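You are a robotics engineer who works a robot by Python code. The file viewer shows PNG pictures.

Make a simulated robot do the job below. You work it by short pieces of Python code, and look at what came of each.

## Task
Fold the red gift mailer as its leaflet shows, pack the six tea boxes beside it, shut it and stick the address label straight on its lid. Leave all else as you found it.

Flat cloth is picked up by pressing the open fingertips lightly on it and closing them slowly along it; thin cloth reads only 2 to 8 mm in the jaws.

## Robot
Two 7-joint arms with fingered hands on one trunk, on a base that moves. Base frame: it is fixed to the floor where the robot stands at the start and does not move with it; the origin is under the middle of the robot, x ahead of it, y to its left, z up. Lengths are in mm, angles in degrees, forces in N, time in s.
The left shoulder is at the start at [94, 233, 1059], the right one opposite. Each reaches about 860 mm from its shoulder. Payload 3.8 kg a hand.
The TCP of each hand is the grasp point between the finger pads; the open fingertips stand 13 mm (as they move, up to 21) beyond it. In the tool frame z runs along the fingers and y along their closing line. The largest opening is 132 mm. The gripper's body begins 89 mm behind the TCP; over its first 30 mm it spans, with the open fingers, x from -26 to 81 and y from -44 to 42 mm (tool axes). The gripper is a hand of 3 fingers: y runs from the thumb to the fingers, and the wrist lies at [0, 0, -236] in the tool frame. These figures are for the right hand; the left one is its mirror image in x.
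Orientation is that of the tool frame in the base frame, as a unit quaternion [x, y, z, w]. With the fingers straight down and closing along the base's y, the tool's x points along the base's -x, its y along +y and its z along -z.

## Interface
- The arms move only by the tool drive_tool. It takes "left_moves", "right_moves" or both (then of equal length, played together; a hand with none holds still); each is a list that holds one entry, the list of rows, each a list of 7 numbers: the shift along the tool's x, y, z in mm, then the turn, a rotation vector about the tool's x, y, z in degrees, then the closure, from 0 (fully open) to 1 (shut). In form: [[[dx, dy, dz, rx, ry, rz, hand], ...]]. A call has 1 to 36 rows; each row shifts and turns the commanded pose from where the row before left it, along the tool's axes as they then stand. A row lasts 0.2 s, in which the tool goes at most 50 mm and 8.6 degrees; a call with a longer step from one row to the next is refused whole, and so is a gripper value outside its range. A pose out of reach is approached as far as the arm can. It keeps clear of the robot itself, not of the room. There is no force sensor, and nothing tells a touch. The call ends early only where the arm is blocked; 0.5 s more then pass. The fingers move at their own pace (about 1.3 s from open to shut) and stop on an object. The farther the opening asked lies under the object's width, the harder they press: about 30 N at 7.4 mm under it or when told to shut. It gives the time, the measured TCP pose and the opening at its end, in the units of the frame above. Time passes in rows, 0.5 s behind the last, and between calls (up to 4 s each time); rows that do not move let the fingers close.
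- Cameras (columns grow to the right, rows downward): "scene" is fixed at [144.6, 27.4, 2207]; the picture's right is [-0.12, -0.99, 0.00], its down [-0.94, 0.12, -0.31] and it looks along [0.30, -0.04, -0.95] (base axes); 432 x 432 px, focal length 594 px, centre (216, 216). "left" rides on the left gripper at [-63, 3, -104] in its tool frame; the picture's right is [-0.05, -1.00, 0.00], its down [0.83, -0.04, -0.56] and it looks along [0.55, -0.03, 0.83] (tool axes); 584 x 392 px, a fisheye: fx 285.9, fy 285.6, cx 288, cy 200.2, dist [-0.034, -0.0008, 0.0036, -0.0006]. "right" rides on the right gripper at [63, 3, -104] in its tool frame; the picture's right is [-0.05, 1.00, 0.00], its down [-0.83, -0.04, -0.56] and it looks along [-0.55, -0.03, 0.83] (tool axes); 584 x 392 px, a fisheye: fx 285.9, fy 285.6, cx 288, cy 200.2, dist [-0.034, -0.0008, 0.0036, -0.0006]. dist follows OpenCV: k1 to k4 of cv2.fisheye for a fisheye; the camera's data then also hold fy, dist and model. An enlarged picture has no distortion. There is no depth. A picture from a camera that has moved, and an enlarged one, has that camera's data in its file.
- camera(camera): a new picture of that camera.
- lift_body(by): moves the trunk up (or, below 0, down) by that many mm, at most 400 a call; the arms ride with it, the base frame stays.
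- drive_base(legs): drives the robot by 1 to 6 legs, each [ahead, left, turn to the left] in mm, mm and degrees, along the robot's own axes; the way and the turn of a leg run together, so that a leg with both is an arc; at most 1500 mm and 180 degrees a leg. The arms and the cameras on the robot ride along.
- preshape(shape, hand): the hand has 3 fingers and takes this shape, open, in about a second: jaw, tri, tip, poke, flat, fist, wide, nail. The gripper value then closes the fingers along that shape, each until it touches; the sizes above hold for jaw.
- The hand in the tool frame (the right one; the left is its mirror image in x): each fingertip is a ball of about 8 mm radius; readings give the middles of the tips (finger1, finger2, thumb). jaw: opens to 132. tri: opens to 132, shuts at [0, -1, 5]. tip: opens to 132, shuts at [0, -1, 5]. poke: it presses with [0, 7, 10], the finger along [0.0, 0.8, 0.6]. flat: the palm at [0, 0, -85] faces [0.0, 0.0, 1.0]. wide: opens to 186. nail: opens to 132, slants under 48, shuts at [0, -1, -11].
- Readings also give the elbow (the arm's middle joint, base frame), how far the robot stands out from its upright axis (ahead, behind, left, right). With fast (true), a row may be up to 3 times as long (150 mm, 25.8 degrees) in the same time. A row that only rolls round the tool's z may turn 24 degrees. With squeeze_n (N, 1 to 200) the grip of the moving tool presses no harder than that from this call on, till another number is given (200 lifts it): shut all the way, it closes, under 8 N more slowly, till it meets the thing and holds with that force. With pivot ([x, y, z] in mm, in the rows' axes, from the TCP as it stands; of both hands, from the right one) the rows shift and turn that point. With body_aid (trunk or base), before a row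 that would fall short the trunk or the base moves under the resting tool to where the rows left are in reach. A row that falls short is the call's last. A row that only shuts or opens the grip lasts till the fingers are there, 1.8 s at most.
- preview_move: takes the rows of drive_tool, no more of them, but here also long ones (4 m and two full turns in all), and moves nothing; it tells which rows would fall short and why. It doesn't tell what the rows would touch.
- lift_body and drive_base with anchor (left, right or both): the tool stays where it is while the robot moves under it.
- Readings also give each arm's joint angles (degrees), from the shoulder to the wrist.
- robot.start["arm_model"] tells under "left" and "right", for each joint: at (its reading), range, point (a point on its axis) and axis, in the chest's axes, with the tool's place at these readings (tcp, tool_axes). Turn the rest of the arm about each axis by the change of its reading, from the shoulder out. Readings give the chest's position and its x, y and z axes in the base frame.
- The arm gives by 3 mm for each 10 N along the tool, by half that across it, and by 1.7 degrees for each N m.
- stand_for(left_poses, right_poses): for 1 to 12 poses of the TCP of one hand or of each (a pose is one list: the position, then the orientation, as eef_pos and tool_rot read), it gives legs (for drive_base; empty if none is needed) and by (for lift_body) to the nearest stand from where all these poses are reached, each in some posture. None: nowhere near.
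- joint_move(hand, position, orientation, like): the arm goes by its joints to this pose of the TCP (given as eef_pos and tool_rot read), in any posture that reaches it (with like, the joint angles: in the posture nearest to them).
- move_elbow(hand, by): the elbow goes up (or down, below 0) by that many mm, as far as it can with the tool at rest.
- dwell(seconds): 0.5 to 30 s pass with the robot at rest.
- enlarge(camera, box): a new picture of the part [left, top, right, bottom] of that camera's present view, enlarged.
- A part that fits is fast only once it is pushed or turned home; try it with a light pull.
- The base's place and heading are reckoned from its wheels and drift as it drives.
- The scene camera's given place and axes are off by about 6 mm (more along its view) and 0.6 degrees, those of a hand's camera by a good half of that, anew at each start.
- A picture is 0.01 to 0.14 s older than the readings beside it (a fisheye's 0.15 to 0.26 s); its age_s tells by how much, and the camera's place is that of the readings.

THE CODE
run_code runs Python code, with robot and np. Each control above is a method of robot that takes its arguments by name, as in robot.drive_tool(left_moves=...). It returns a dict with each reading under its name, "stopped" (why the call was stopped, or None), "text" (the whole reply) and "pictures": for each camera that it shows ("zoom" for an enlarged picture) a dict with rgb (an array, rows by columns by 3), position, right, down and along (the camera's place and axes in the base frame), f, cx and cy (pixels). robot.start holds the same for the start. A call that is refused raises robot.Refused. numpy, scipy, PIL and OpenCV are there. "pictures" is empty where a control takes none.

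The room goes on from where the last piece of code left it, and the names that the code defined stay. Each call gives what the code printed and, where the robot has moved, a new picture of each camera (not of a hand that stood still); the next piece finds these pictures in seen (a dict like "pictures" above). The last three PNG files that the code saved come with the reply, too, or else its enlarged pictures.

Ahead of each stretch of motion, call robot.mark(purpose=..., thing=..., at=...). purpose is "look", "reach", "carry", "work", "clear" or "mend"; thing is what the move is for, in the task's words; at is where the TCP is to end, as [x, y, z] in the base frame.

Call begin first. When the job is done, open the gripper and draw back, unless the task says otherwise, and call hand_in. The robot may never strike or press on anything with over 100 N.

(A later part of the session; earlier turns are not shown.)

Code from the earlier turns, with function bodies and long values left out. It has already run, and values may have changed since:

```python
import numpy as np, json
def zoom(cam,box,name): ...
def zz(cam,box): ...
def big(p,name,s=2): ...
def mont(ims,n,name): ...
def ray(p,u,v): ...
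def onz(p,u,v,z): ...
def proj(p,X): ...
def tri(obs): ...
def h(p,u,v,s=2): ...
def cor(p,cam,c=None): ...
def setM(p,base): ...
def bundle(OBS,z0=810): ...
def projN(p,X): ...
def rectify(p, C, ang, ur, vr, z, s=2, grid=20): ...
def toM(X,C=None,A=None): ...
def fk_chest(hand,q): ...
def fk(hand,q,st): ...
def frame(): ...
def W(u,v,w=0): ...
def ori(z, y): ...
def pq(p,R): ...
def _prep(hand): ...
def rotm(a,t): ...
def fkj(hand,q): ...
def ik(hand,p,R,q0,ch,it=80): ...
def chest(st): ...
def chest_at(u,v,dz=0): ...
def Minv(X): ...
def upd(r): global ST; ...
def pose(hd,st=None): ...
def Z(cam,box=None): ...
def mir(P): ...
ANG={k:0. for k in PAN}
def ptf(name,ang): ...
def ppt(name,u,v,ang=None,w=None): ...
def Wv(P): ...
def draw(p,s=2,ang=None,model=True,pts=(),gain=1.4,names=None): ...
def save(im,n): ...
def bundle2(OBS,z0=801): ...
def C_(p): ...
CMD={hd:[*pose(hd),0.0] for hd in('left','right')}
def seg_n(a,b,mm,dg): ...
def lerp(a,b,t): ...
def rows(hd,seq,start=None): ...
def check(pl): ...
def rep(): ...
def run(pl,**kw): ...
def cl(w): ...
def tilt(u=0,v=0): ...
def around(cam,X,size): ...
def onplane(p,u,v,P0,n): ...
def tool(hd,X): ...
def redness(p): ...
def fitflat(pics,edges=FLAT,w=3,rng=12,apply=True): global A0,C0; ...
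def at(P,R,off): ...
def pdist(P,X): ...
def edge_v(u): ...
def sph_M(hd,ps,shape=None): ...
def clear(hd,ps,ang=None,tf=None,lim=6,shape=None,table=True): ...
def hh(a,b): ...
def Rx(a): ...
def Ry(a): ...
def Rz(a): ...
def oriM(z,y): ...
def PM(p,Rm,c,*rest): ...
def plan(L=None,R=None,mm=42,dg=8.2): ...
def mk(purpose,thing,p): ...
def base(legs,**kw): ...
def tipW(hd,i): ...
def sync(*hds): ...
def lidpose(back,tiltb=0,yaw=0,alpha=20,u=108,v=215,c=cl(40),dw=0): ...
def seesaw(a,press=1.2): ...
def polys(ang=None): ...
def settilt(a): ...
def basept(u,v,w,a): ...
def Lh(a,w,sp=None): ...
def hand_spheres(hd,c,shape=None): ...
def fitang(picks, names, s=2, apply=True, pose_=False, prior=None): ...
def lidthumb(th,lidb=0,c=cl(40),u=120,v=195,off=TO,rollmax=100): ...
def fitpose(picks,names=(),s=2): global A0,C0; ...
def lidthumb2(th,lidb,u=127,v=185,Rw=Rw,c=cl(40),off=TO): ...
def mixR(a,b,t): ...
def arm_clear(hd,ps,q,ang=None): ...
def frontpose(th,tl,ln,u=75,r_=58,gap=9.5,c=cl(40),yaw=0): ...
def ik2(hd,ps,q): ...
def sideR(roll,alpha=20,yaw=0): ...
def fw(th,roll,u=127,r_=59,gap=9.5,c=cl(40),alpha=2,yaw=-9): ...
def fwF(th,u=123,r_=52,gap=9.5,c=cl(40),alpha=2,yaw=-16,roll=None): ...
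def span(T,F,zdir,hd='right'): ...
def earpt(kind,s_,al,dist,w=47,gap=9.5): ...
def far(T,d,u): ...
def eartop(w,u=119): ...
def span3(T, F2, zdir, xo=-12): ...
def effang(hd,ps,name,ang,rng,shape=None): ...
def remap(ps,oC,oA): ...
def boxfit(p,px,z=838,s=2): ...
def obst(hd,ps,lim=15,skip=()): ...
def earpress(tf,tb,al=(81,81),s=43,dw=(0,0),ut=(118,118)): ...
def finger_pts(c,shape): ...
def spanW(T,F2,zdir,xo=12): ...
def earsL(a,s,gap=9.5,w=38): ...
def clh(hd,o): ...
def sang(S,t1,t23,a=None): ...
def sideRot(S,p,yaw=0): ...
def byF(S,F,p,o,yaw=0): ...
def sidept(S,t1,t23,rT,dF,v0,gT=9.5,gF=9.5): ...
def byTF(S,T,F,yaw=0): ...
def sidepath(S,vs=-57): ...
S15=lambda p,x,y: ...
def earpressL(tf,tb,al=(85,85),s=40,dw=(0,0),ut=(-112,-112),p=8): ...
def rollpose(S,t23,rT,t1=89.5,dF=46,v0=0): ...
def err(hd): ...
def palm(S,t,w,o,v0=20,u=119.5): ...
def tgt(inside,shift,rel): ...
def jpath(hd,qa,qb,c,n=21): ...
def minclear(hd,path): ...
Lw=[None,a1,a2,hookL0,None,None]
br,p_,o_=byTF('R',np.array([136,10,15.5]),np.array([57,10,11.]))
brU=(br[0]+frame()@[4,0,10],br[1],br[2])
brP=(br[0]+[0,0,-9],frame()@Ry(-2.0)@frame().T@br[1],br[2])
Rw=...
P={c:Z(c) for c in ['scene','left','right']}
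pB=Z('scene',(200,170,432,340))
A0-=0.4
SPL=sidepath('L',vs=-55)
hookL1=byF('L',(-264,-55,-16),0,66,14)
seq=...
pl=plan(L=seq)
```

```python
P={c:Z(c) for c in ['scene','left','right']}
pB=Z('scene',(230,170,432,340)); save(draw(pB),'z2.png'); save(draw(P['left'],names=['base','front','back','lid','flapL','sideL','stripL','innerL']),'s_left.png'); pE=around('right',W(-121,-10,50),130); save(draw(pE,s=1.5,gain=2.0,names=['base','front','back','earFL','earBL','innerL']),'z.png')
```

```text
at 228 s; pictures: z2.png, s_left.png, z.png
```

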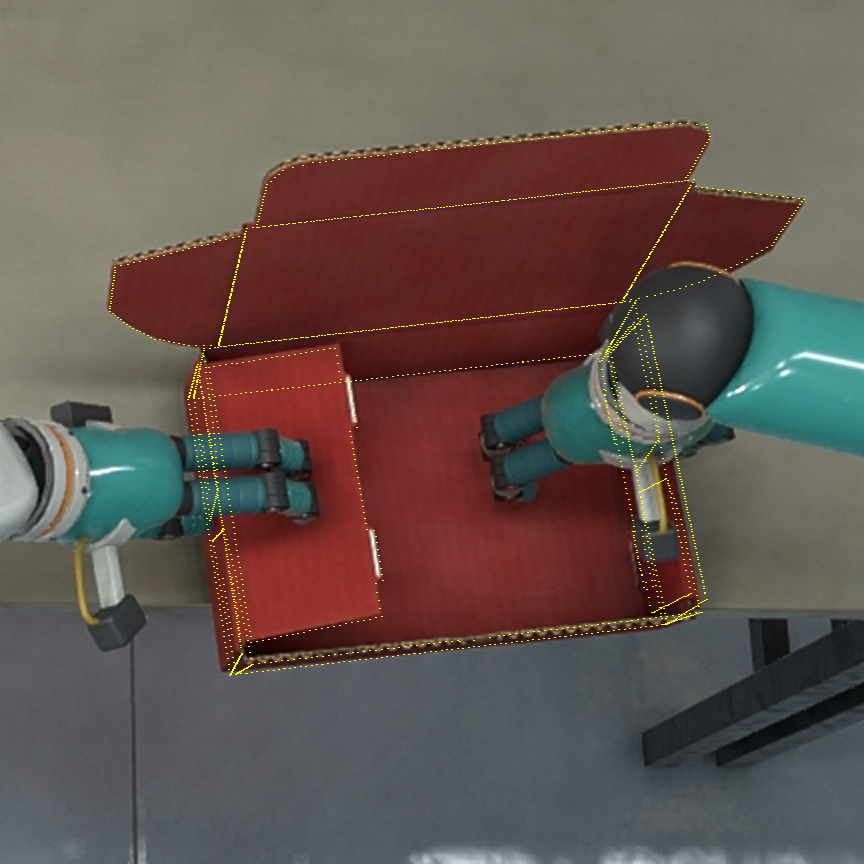

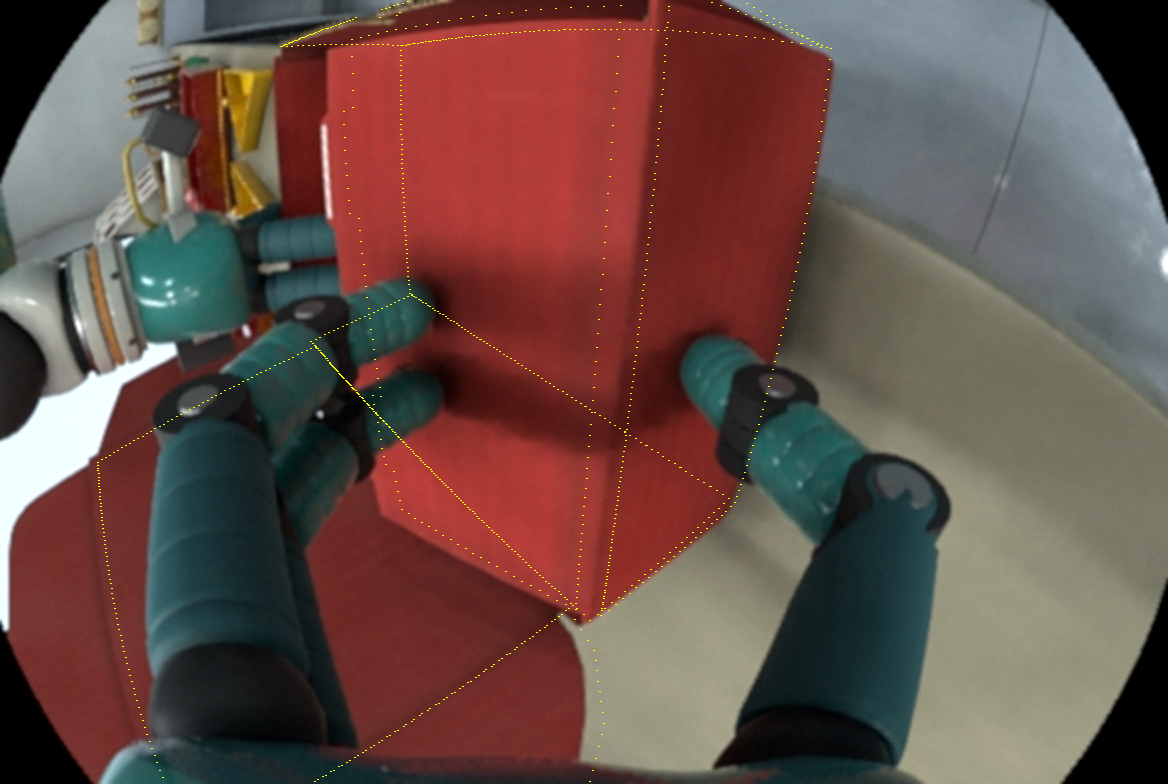

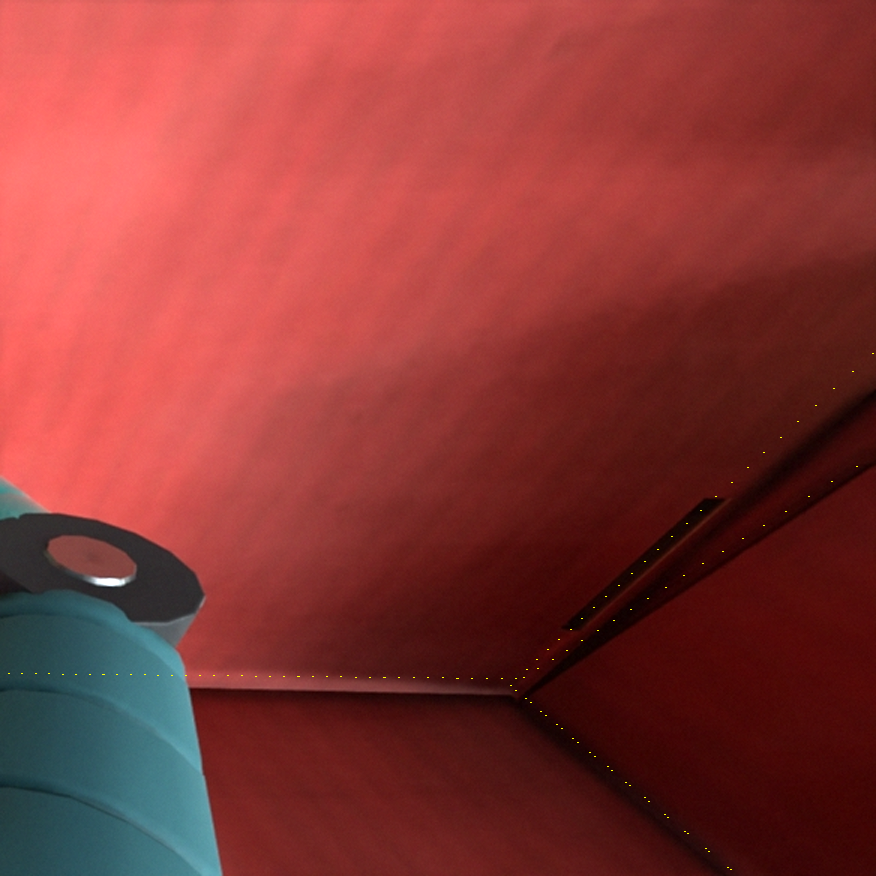

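```python
mk('work','mailer left inner panel',rollpose('L',180,27)[0])
run(plan(L=[rollpose('L',92,46,89)+(None,2),rollpose('L',106,45,89)+(None,2)]),squeeze_n=12)
if np.linalg.norm(err('left'))<5:
    run(plan(L=[rollpose('L',118,43,89.5)+(None,2),rollpose('L',130,41,89.5)+(None,2)]))
    ANG.update(sang('L',89.5,130))
pB=Z('scene',(240,210,370,340)); save(draw(pB),'z2.png'); save(draw(Z('left'),names=['base','front','back','lid','flapL','sideL','stripL','innerL']),'s_left.png')
```

```text
t 228.9
left M [-106.5   -0.2   67.5] err [-1.6 -0.2  1.8] rot [ 0.2 -0.2  0. ] w 49.7 q [ 87.  67. -43. 121.  94. -77. -12.]
   tips [[-74.9, -11.9, 78.3], [-74.9, 11.8, 78.5], [-135.1, -0.6, 48.1]] tool [[-11.6, 33.0, 4.9], [12.1, 33.1, 4.8], [-0.4, -34.3, 4.0]]
right M [92.9 15.4 19.8] err [-1.3 -0.3 10.7] rot [ 0.2  1.3 -0.1] w 62.9 q [124.  57. -92. 105.  98. -78. -25.]
   tips [[53.1, 2.9, 12.7], [51.8, 27.7, 13.5], [132.4, 15.8, 18.0]] tool [[12.3, 40.2, 5.0], [-12.5, 41.3, 4.2], [-0.2, -39.4, 3.9]]
t 230.2
left M [-107.1    0.3   56.8] err [-1.5  0.3  3.2] rot [ 0.4 -0.5 -0. ] w 43.1 q [ 95.  61. -50. 118.  91. -88.  -6.]
   tips [[-78.0, -12.4, 58.6], [-77.4, 11.8, 59.5], [-133.5, 0.4, 45.3]] tool [[-12.6, 28.6, 5.7], [11.6, 29.3, 5.2], [0.1, -28.5, 4.2]]
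right M [91.3 15.8 18.7] err [-2.9  0.1  9.6] rot [0.2 1.5 0. ] w 62.2 q [124.  57. -92. 104.  98. -78. -25.]
   tips [[53.2, 3.4, 12.2], [51.4, 27.5, 11.4], [130.8, 16.3, 16.8]] tool [[12.1, 38.5, 4.5], [-12.0, 40.1, 5.3], [-0.2, -39.4, 3.9]]
at 230 s; pictures: scene, left, z2.png, s_left.png
```

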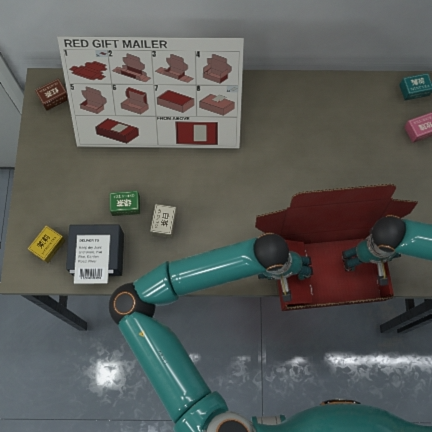

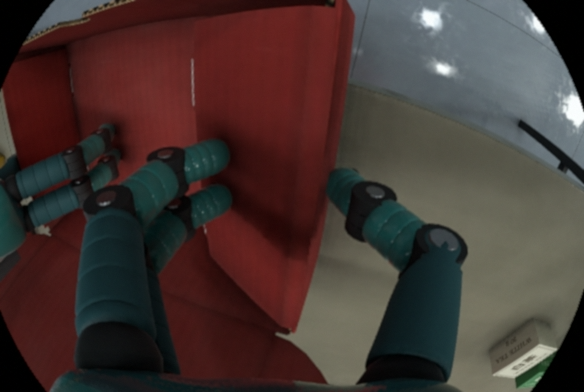

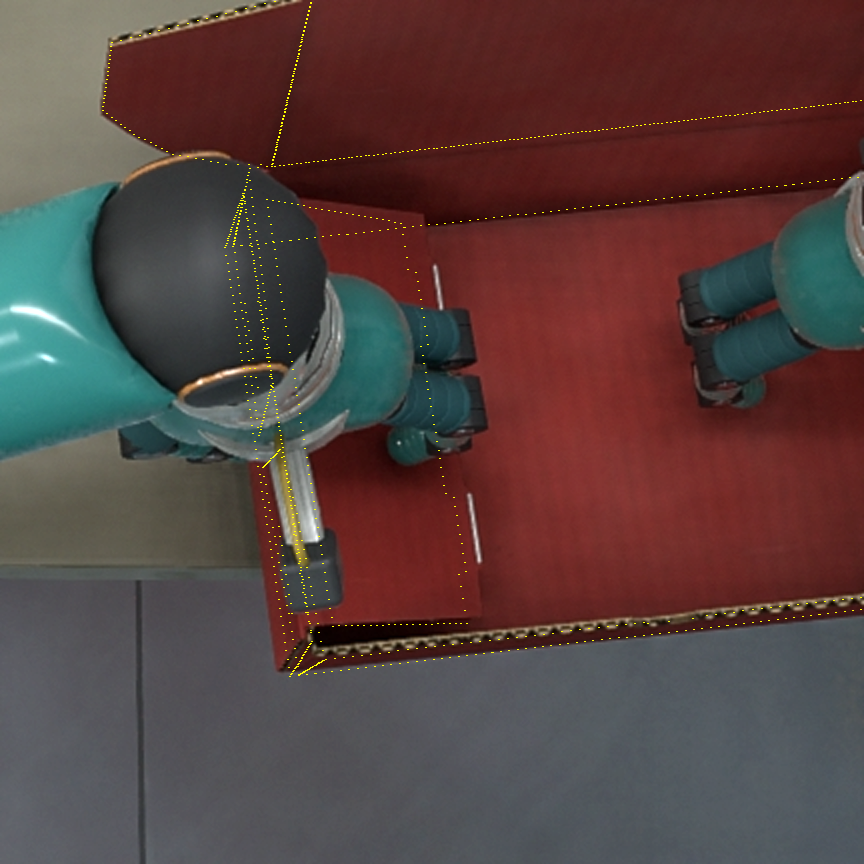

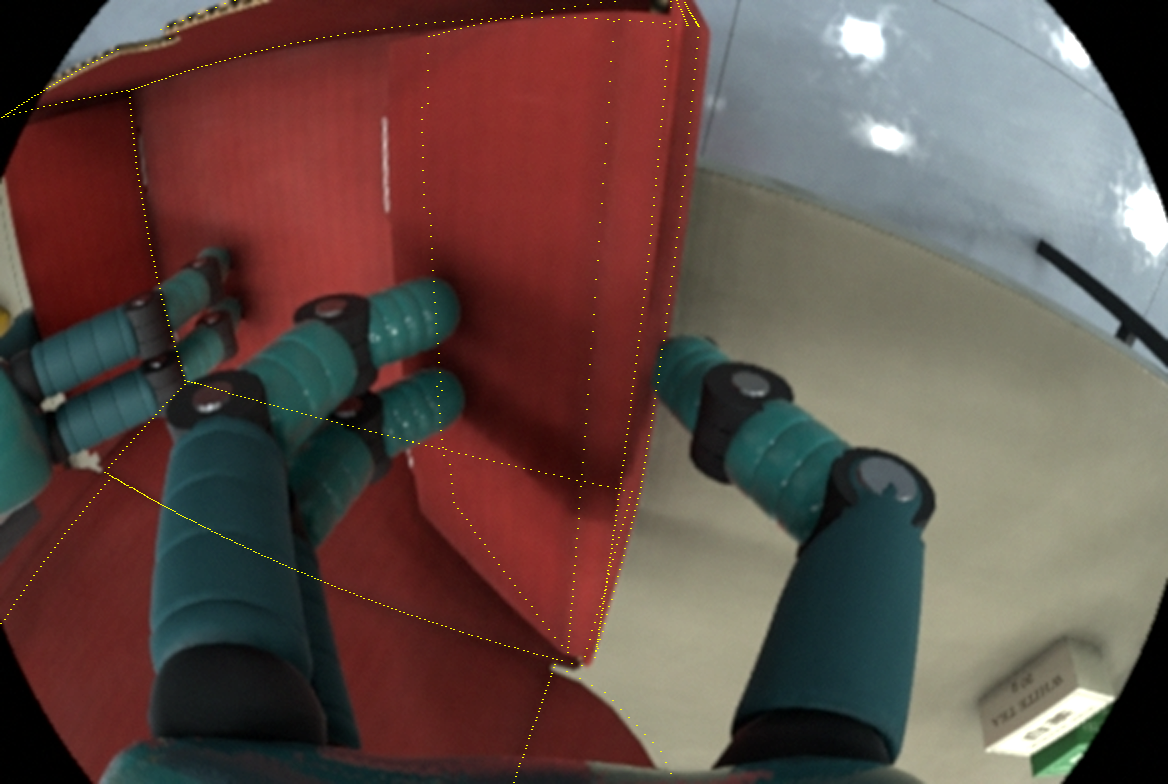

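```python
C0=W(-2,0.5)[:2]; ANG.update(front=85.5)
seq=[rollpose('L',143,37,90)+(None,2),palm('L',12,42,28,2,111)+(None,2),palm('L',28,43,19,4,115)+(None,2),palm('L',46,46,11,10,119.5)+(None,3),palm('L',47,40,10,10,119.5)+(None,3)]
pl=plan(L=seq); check(pl)
a180=sang('L',90,180)
print([{k:v for k,v in clear('left',a,a180,lim=12).items() if 'cam' in k or 'palm' in k} for a in pl['left']], min(hh(a,CMD['right'])[0] for a in pl['left']))
```

```text
left 12 rows; ik err 0.0 margin 3 q [ 131.   51. -106.  141.   45.  -93.   43.] elbow [-353.  -39.  342.]
every row is in reach
left fingertips at the last pose, as now bent (base frame): [[436.0, -191.0, 829.0], [453.0, -191.0, 847.0], [444.0, -133.0, 838.0]]
[{}, {}, {}, {}, {}, {}, {}, {}, {}, {'front/cam': 10.7}, {'front/cam': 9.2, 'earFL/cam': 11.6}, {'front/cam': 8.0, 'earFL/cam': 10.1}] 95
at 230 s; pictures: scene
```

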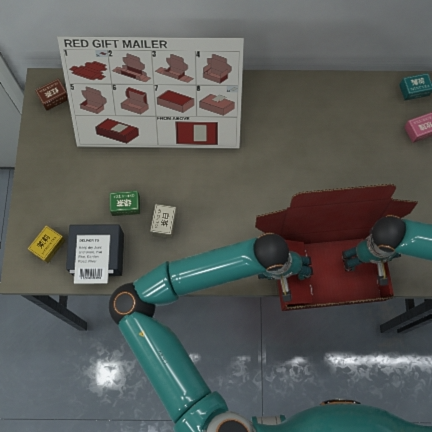

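```python
run(pl,squeeze_n=10)
upd(robot.dwell(seconds=0.5)); rep()
ANG.update(sideL=89.5,stripL=62,innerL=117)
pB=around('scene',W(-117,0,35),70); save(draw(pB,model=False,gain=1.8),'z2.png'); pE=around('right',W(-117,45,6),60); save(draw(pE,s=1.5,gain=2.4,model=False),'z.png')
```

```text
t 233.2
left M [-118.6    8.5   44.9] err [ 0.9 -1.5  4.9] rot [ 0.8 -0.9 -0.2] w 20.7 q [ 109.   53.  -83.  143.   39. -107.   28.]
   tips [[-100.1, 4.5, 33.5], [-103.5, 19.3, 51.4], [-133.1, 9.6, 43.3]] tool [[-11.3, 18.3, 4.9], [11.9, 15.2, 3.8], [-0.3, -14.5, 1.7]]
right M [93.2 15.3 18.4] err [-3.   0.1  9.3] rot [0.3 1.5 0. ] w 62.1 q [125.  57. -92. 105.  98. -78. -25.]
   tips [[55.1, 3.0, 11.9], [54.6, 27.5, 11.3], [132.7, 15.8, 16.5]] tool [[12.1, 38.5, 4.5], [-12.4, 38.8, 5.2], [-0.2, -39.4, 3.9]]
left M [-118.6    8.4   44.9] err [ 0.9 -1.6  4.9] rot [ 0.8 -0.9 -0.2] w 20.7 q [ 109.   53.  -83.  143.   39. -107.   28.]
   tips [[-100.1, 4.4, 33.5], [-103.5, 19.2, 51.4], [-133.1, 9.5, 43.3]] tool [[-11.3, 18.3, 4.9], [11.9, 15.2, 3.8], [-0.3, -14.5, 1.7]]
right M [93.2 15.3 18.4] err [-3.   0.1  9.3] rot [0.3 1.5 0. ] w 62.1 q [125.  57. -92. 105.  98. -78. -25.]
   tips [[55.1, 3.0, 11.9], [54.6, 27.5, 11.3], [132.7, 15.8, 16.5]] tool [[12.1, 38.5, 4.5], [-12.4, 38.8, 5.2], [-0.2, -39.4, 3.9]]
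at 234 s; pictures: scene, left, z2.png, z.png
```

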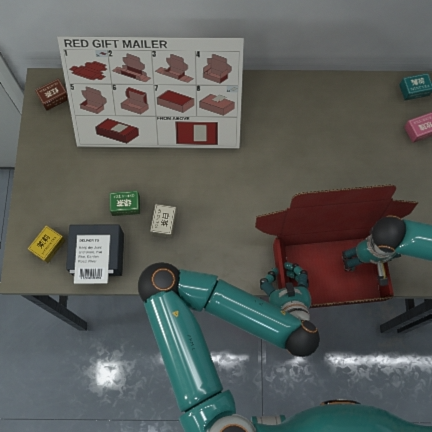

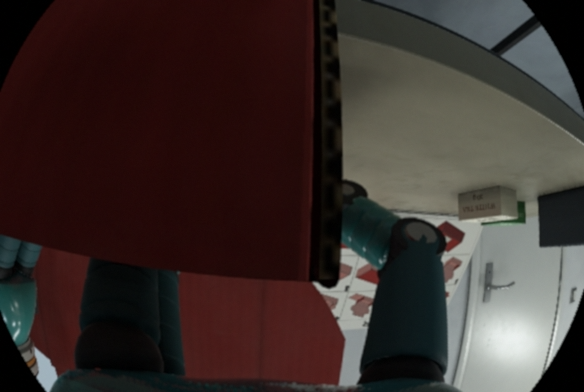

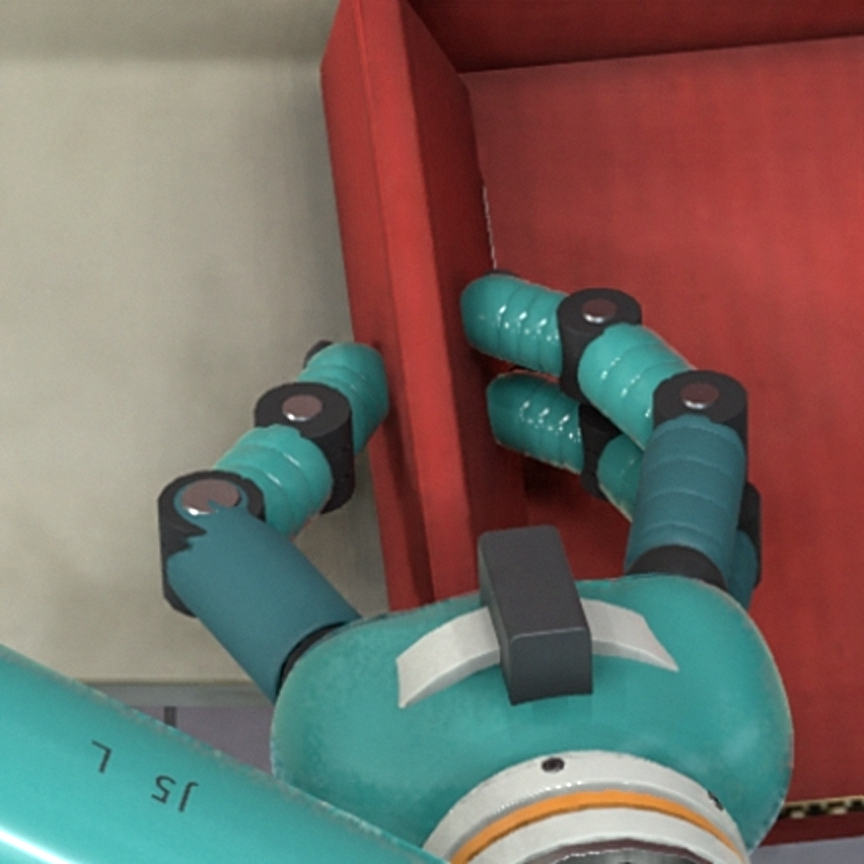

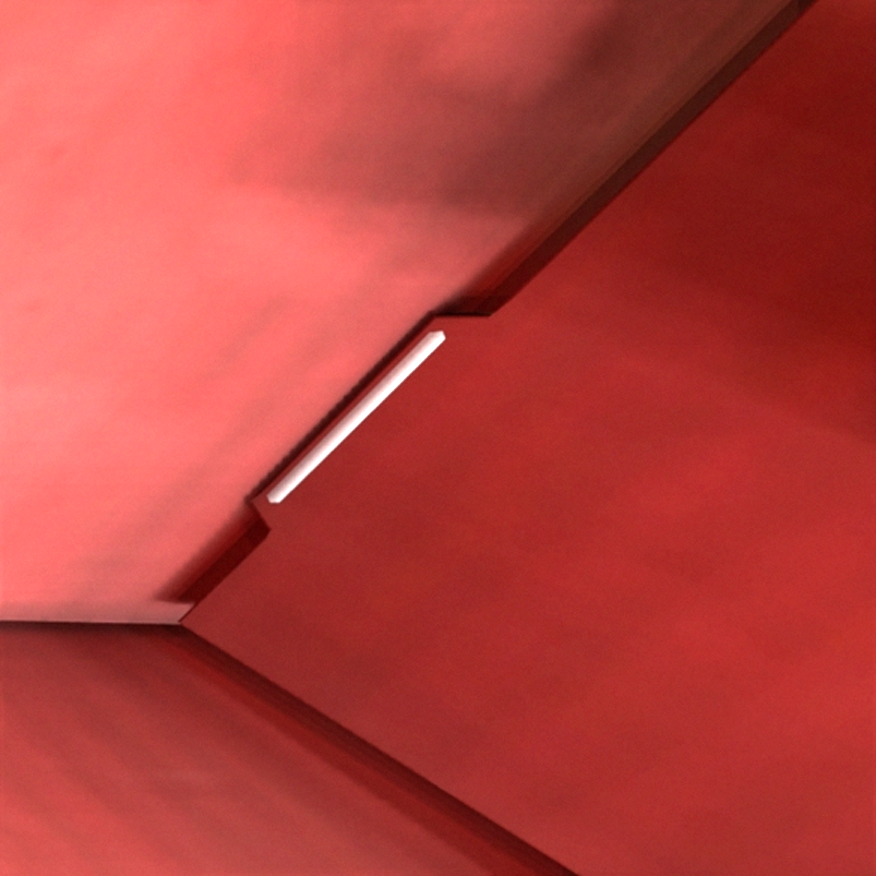

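```python
run(plan(L=[palm('L',47,45,4,9,119.5)+(None,2),palm('L',47,45,0,9,119.5)+(None,3)]),squeeze_n=30)
upd(robot.dwell(seconds=0.5)); rep()
pB=around('scene',W(-117,0,35),70); save(draw(pB,model=False,gain=1.8),'z2.png'); pE=around('right',W(-117,45,6),60); save(draw(pE,s=1.5,gain=2.4,model=False),'z.png')
```

```text
t 235.1
left M [-118.1    7.9   46.4] err [ 1.4 -1.1  1.4] rot [ 0.5 -0.7 -0.1] w 19.1 q [ 109.   53.  -82.  143.   40. -108.   28.]
   tips [[-101.1, 2.9, 35.3], [-104.4, 18.6, 52.3], [-131.5, 9.2, 44.8]] tool [[-11.7, 16.9, 3.9], [11.4, 13.7, 4.0], [-0.2, -13.4, 1.9]]
right M [93.1 15.4 18.6] err [-3.1  0.2  9.5] rot [0.1 1.5 0. ] w 62.0 q [125.  57. -92. 104.  99. -79. -25.]
   tips [[55.0, 3.0, 12.2], [54.5, 27.5, 11.5], [132.6, 15.9, 16.7]] tool [[12.1, 38.5, 4.5], [-12.4, 38.8, 5.2], [-0.2, -39.4, 3.9]]
left M [-118.4    8.2   46.2] err [ 1.1 -0.8  1.2] rot [ 0.4 -0.6 -0.1] w 19.4 q [ 109.   53.  -82.  142.   40. -107.   28.]
   tips [[-101.4, 3.2, 35.1], [-105.2, 17.9, 53.2], [-130.6, 9.2, 45.3]] tool [[-11.7, 16.9, 3.9], [11.6, 13.3, 2.5], [0.1, -12.2, 1.2]]
right M [93.1 15.4 18.6] err [-3.1  0.2  9.5] rot [0.1 1.5 0. ] w 62.0 q [125.  57. -92. 104.  99. -79. -25.]
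   tips [[55.0, 3.0, 12.2], [54.5, 27.5, 11.5], [132.6, 15.9, 16.7]] tool [[12.1, 38.5, 4.5], [-12.4, 38.8, 5.2], [-0.2, -39.4, 3.9]]
at 238 s; pictures: scene, z2.png, z.png
```

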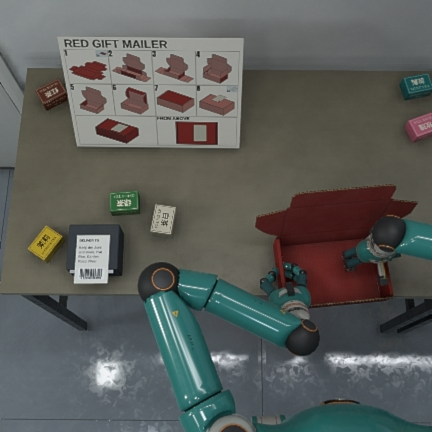

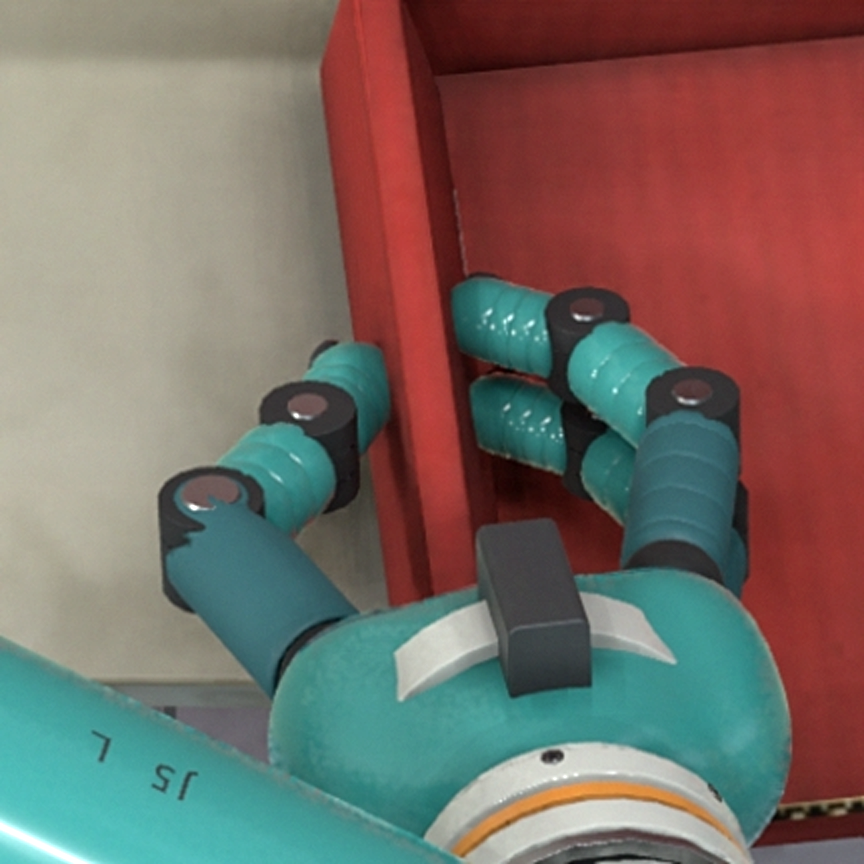

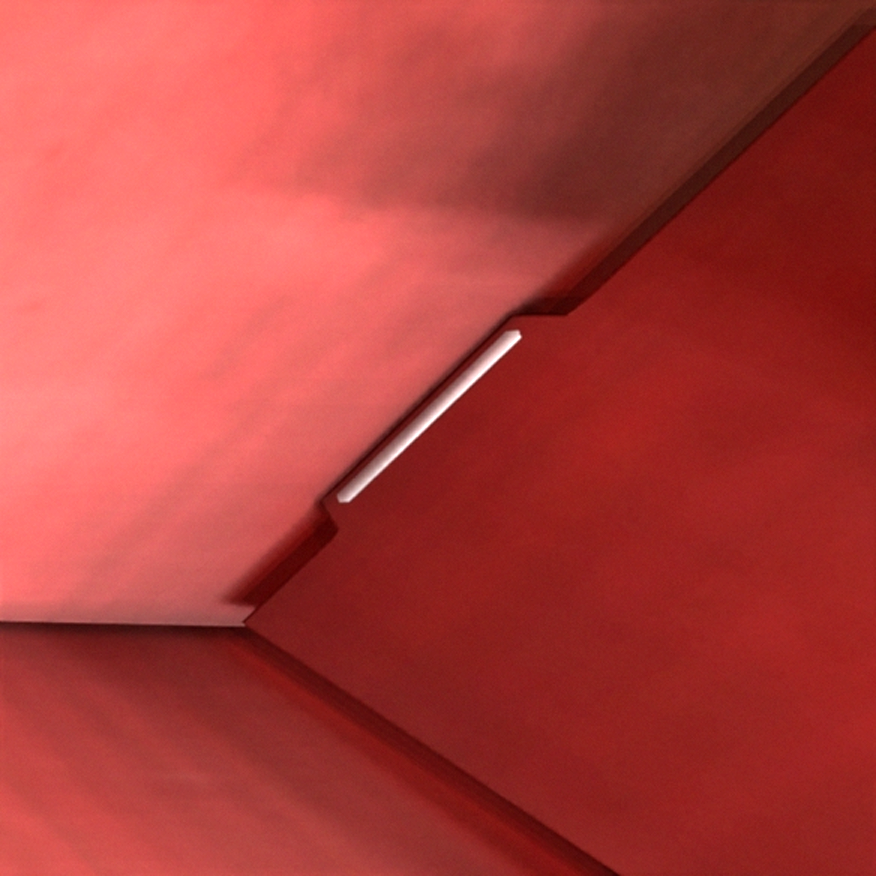

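```python
seq=[palm('L',46,45,32,8,117)+(None,2),palm('L',42,27,32,7,117)+(None,2),palm('L',42,26,0,7,118)+(None,4),palm('L',42,30,0,7,119.5)+(None,3)]
pl=plan(L=seq); print([{k:v for k,v in clear('left',a,sang('L',90,180),lim=8).items() if 'cam' in k or 'palm' in k or 'base' in k} for a in pl['left']])
mk('mend','mailer left tabs',seq[-1][0])
run(pl,squeeze_n=40)
upd(robot.dwell(seconds=0.7)); rep()
pB=around('scene',W(-117,0,35),70); save(draw(pB,model=False,gain=1.8),'z2.png'); pE=around('right',W(-117,45,6),60); save(draw(pE,s=1.5,gain=2.4,model=False),'z.png')
```

```text
[{}, {}, {}, {'base/f1tip': 4.4, 'base/f1l0': 7.7, 'front/cam': 5.4, 'earFL/cam': 7.9, 'sideL/palm': 6.9, 'stripL/palm': 6.6, 'innerL/palm': 6.7}, {'base/f1tip': 4.1, 'base/f1l0': 7.3, 'front/cam': 5.3, 'earFL/cam': 7.7, 'sideL/palm': 6.6, 'stripL/palm': 6.3, 'innerL/palm': 6.5}, {'base/f1tip': 3.9, 'base/f1l0': 6.9, 'front/cam': 5.2, 'earFL/cam': 7.5, 'sideL/palm': 6.3, 'stripL/palm': 6.1, 'innerL/palm': 6.3}, {'base/f1tip': 3.6, 'base/f1l0': 6.5, 'front/cam': 5.1, 'earFL/cam': 7.3, 'sideL/palm': 6.0, 'stripL/palm': 5.8, 'innerL/palm': 6.0}, {'base/f1tip': 6.0, 'front/cam': 5.0, 'earFL/cam': 7.1, 'sideL/palm': 5.7, 'stripL/palm': 5.5, 'innerL/palm': 5.8}, {'base/f1tip': 7.3, 'front/cam': 5.5, 'earFL/cam': 7.6, 'sideL/palm': 7.0, 'stripL/palm': 6.8, 'innerL/palm': 7.2}, {'front/cam': 6.1}, {'front/cam': 6.7}]
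t 241.8
left M [-119.2    6.6   28.8] err [ 0.3 -0.4 -1.2] rot [ 0.2 -0.4 -0.1] w 14.5 q [ 111.   54.  -85.  140.   44. -101.   28.]
   tips [[-108.8, -0.4, 18.5], [-108.9, 18.4, 34.5], [-130.9, 7.4, 27.1]] tool [[-12.2, 10.3, 3.0], [12.5, 10.3, 3.7], [-0.5, -11.7, 1.7]]
right M [93.7 15.3 18.7] err [-2.5  0.1  9.6] rot [0.1 1.5 0. ] w 61.6 q [124.  57. -92. 104.  98. -78. -25.]
   tips [[55.6, 2.9, 12.3], [56.6, 27.2, 12.3], [133.2, 15.8, 16.8]] tool [[12.1, 38.5, 4.5], [-12.2, 37.3, 4.6], [-0.2, -39.4, 3.9]]
left M [-119.2    6.6   29. ] err [ 0.3 -0.4 -1. ] rot [ 0.2 -0.4 -0.1] w 14.5 q [ 111.   54.  -85.  140.   44. -101.   28.]
   tips [[-108.8, -0.4, 18.7], [-108.9, 18.4, 34.7], [-130.9, 7.4, 27.3]] tool [[-12.2, 10.3, 3.0], [12.5, 10.3, 3.7], [-0.5, -11.7, 1.7]]
right M [95.  14.9 18.6] err [-1.2 -0.3  9.5] rot [0.1 1.6 0. ] w 61.6 q [124.  57. -92. 104.  98. -78. -25.]
   tips [[56.8, 2.5, 12.2], [57.9, 26.8, 12.2], [134.5, 15.4, 16.6]] tool [[12.1, 38.5, 4.5], [-12.2, 37.3, 4.6], [-0.2, -39.4, 3.9]]
at 243 s; pictures: scene, left, z2.png, z.png
```

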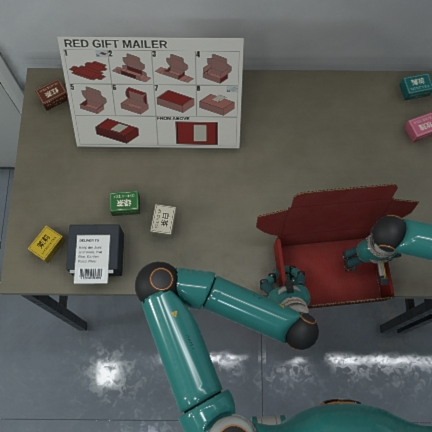

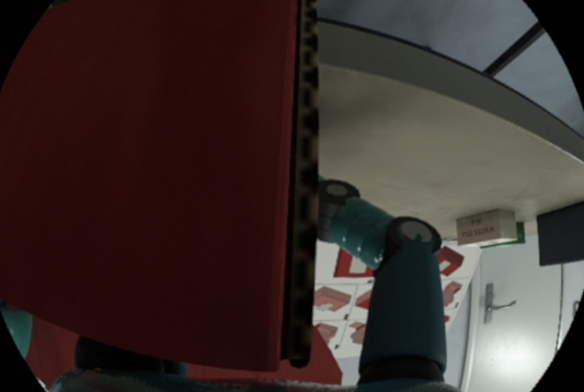

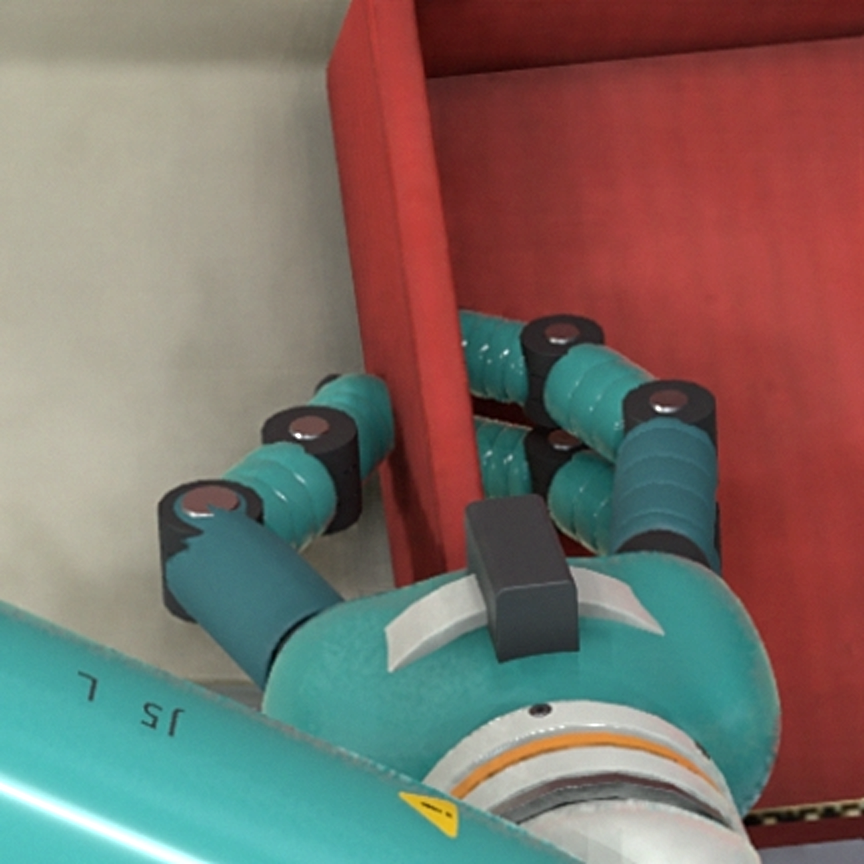

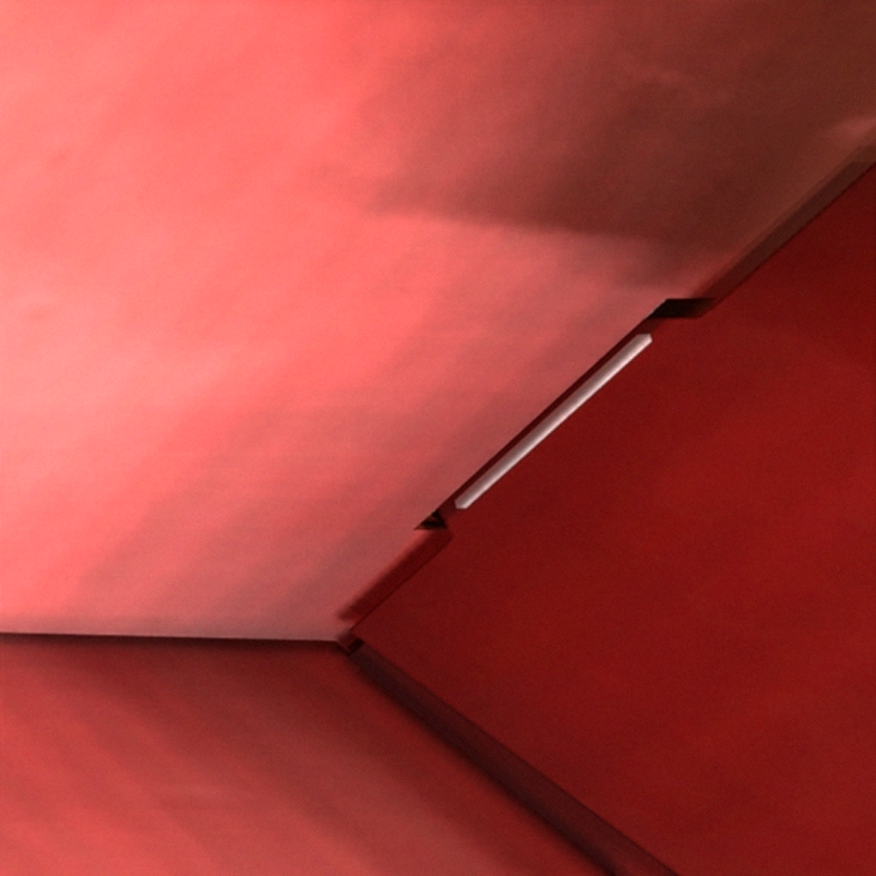

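```python
mk('work','mailer left tabs',palm('L',56,21,10,9)[0])
seq=[palm('L',45,28.5,10,7.5)+(None,2),palm('L',51,26,10,8)+(None,1),palm('L',55.5,22.5,10,9)+(None,2)]
pl=plan(L=seq); check(pl)
run(pl,squeeze_n=9)
pB=around('scene',W(-117,0,35),70); save(draw(pB,model=False,gain=1.8),'z2.png'); pE=around('right',W(-117,45,6),60); save(draw(pE,s=1.5,gain=2.4,model=False),'z.png')
```

```text
left 5 rows; ik err 0.0 margin 2 q [ 130.   42. -116.  142.   35. -101.   54.] elbow [-306.  -29.  330.]
every row is in reach
left fingertips at the last pose, as now bent (base frame): [[436.0, -172.0, 812.0], [449.0, -172.0, 832.0], [441.0, -151.0, 823.0]]
t 244.0
left M [-119.1    8.6   31.6] err [ 0.4 -0.4  9.1] rot [-2.5 -1.4 -0.2] w 10.8 q [ 109.   50.  -91.  143.   29. -109.   33.]
   tips [[-108.6, 4.5, 19.9], [-108.4, 18.6, 39.6], [-131.7, 11.2, 29.6]] tool [[-12.0, 10.2, 3.9], [12.2, 10.9, 3.3], [0.2, -12.7, 3.0]]
right M [95.1 15.1 18.2] err [-1.1 -0.1  9.1] rot [ 0.1  1.3 -0.3] w 62.1 q [124.  57. -93. 104.  98. -78. -25.]
   tips [[55.7, 3.1, 11.1], [56.7, 27.0, 10.9], [134.6, 15.4, 16.4]] tool [[12.0, 39.7, 5.0], [-11.9, 38.7, 5.3], [-0.2, -39.4, 3.9]]
at 244 s; pictures: scene, left, z2.png, z.png
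```

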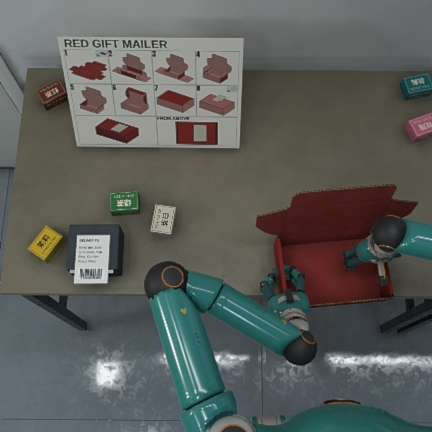

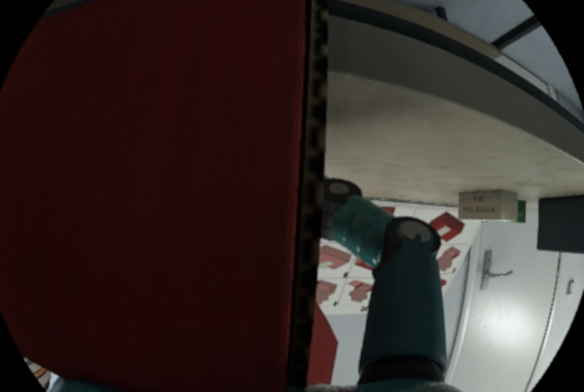

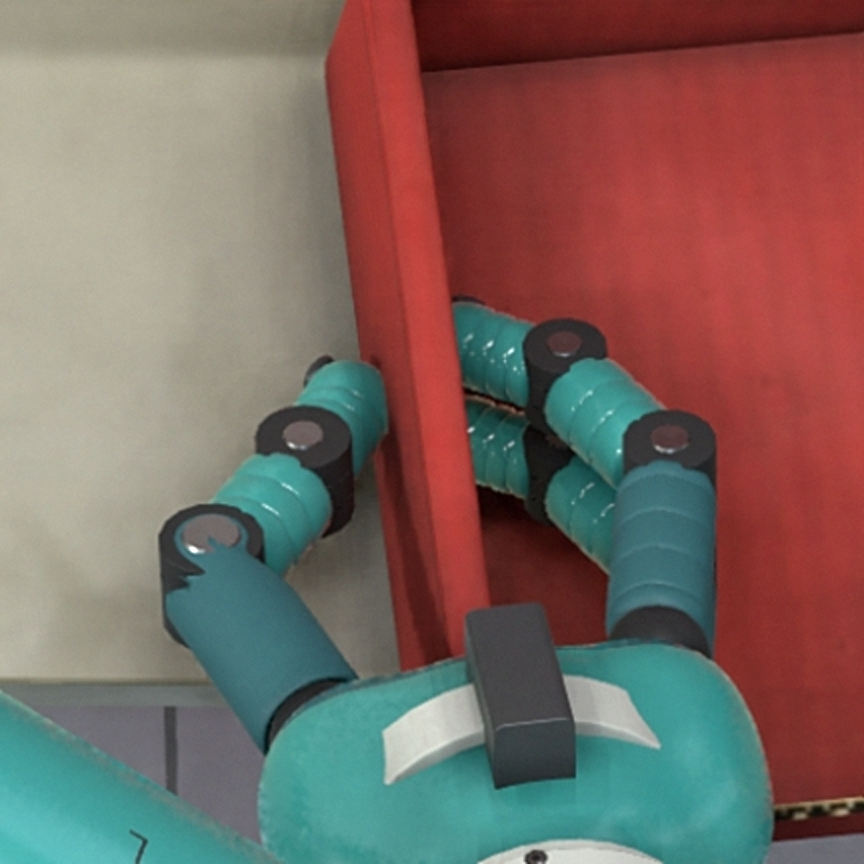

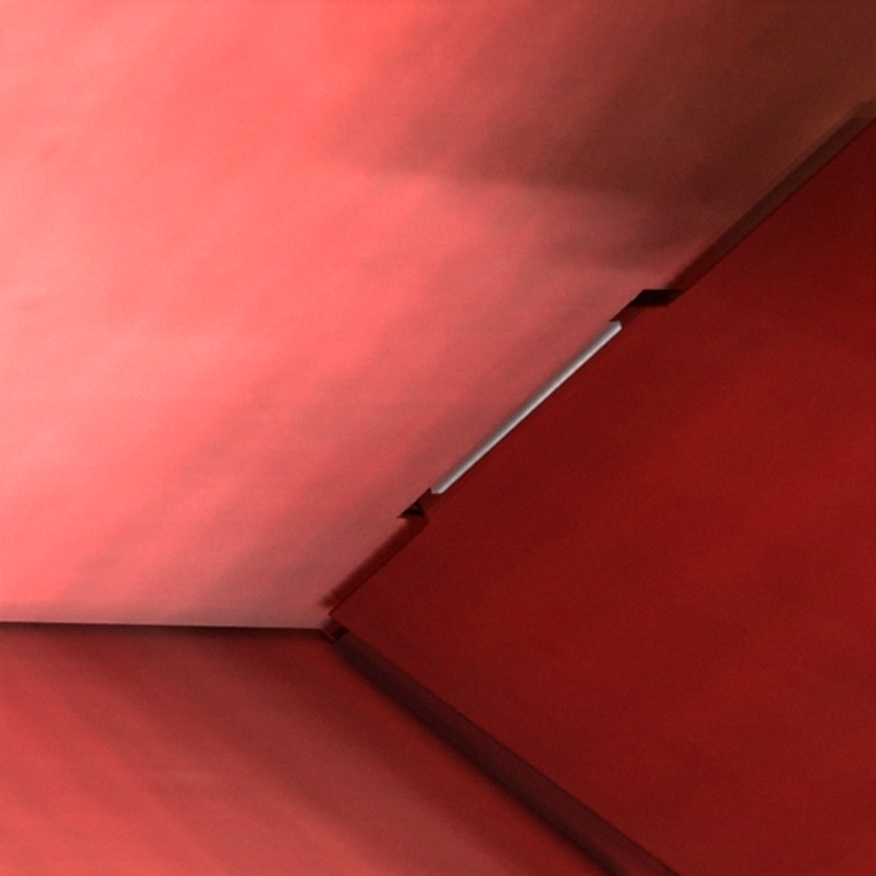

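```python
run(plan(L=[palm('L',58.5,18.5,10,9)+(None,2),(None,None,clh('left',17),None,2),(None,None,clh('left',28),None,2)]))
upd(robot.dwell(seconds=2.0)); rep()
pE=around('right',W(-117,45,6),60); save(draw(pE,s=1.5,gain=2.4,model=False),'z.png')
pE2=around('right',W(115,-42,6),90); save(draw(pE2,s=1.5,gain=2.4,model=False),'z2.png')
```

```text
t 245.8
left M [-117.9    7.1   32.8] err [ 1.6 -1.9 14.3] rot [-3.7 -2.2 -0.5] w 28.4 q [ 110.   50.  -93.  144.   27. -110.   34.]
   tips [[-96.6, 4.1, 20.9], [-95.6, 18.2, 40.3], [-140.9, 10.4, 29.9]] tool [[-12.0, 20.8, 5.0], [11.9, 22.5, 5.3], [0.2, -23.1, 3.7]]
right M [95.4 15.8 20.5] err [-0.8  0.6 11.4] rot [ 0.3  1.6 -0.2] w 62.0 q [124.  57. -92. 105.  98. -78. -25.]
   tips [[56.0, 3.7, 13.5], [57.0, 27.6, 13.4], [134.9, 16.1, 18.5]] tool [[12.0, 39.7, 5.0], [-11.9, 38.7, 5.3], [-0.2, -39.4, 3.9]]
left M [-117.9    7.1   32.9] err [ 1.6 -1.9 14.4] rot [-3.7 -2.2 -0.5] w 28.7 q [ 110.   50.  -93.  144.   27. -110.   34.]
   tips [[-96.6, 4.1, 21.0], [-95.6, 18.2, 40.4], [-140.9, 10.4, 30.0]] tool [[-12.0, 20.8, 5.0], [11.9, 22.5, 5.3], [0.2, -23.1, 3.7]]
right M [95.4 15.8 20.6] err [-0.8  0.6 11.5] rot [ 0.4  1.5 -0.2] w 62.0 q [124.  57. -92. 105.  98. -78. -25.]
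   tips [[56.0, 3.7, 13.5], [57.0, 27.6, 13.5], [134.9, 16.2, 18.7]] tool [[12.0, 39.7, 5.0], [-11.9, 38.7, 5.3], [-0.2, -39.4, 3.9]]
at 248 s; pictures: scene, left, z.png, z2.png
```

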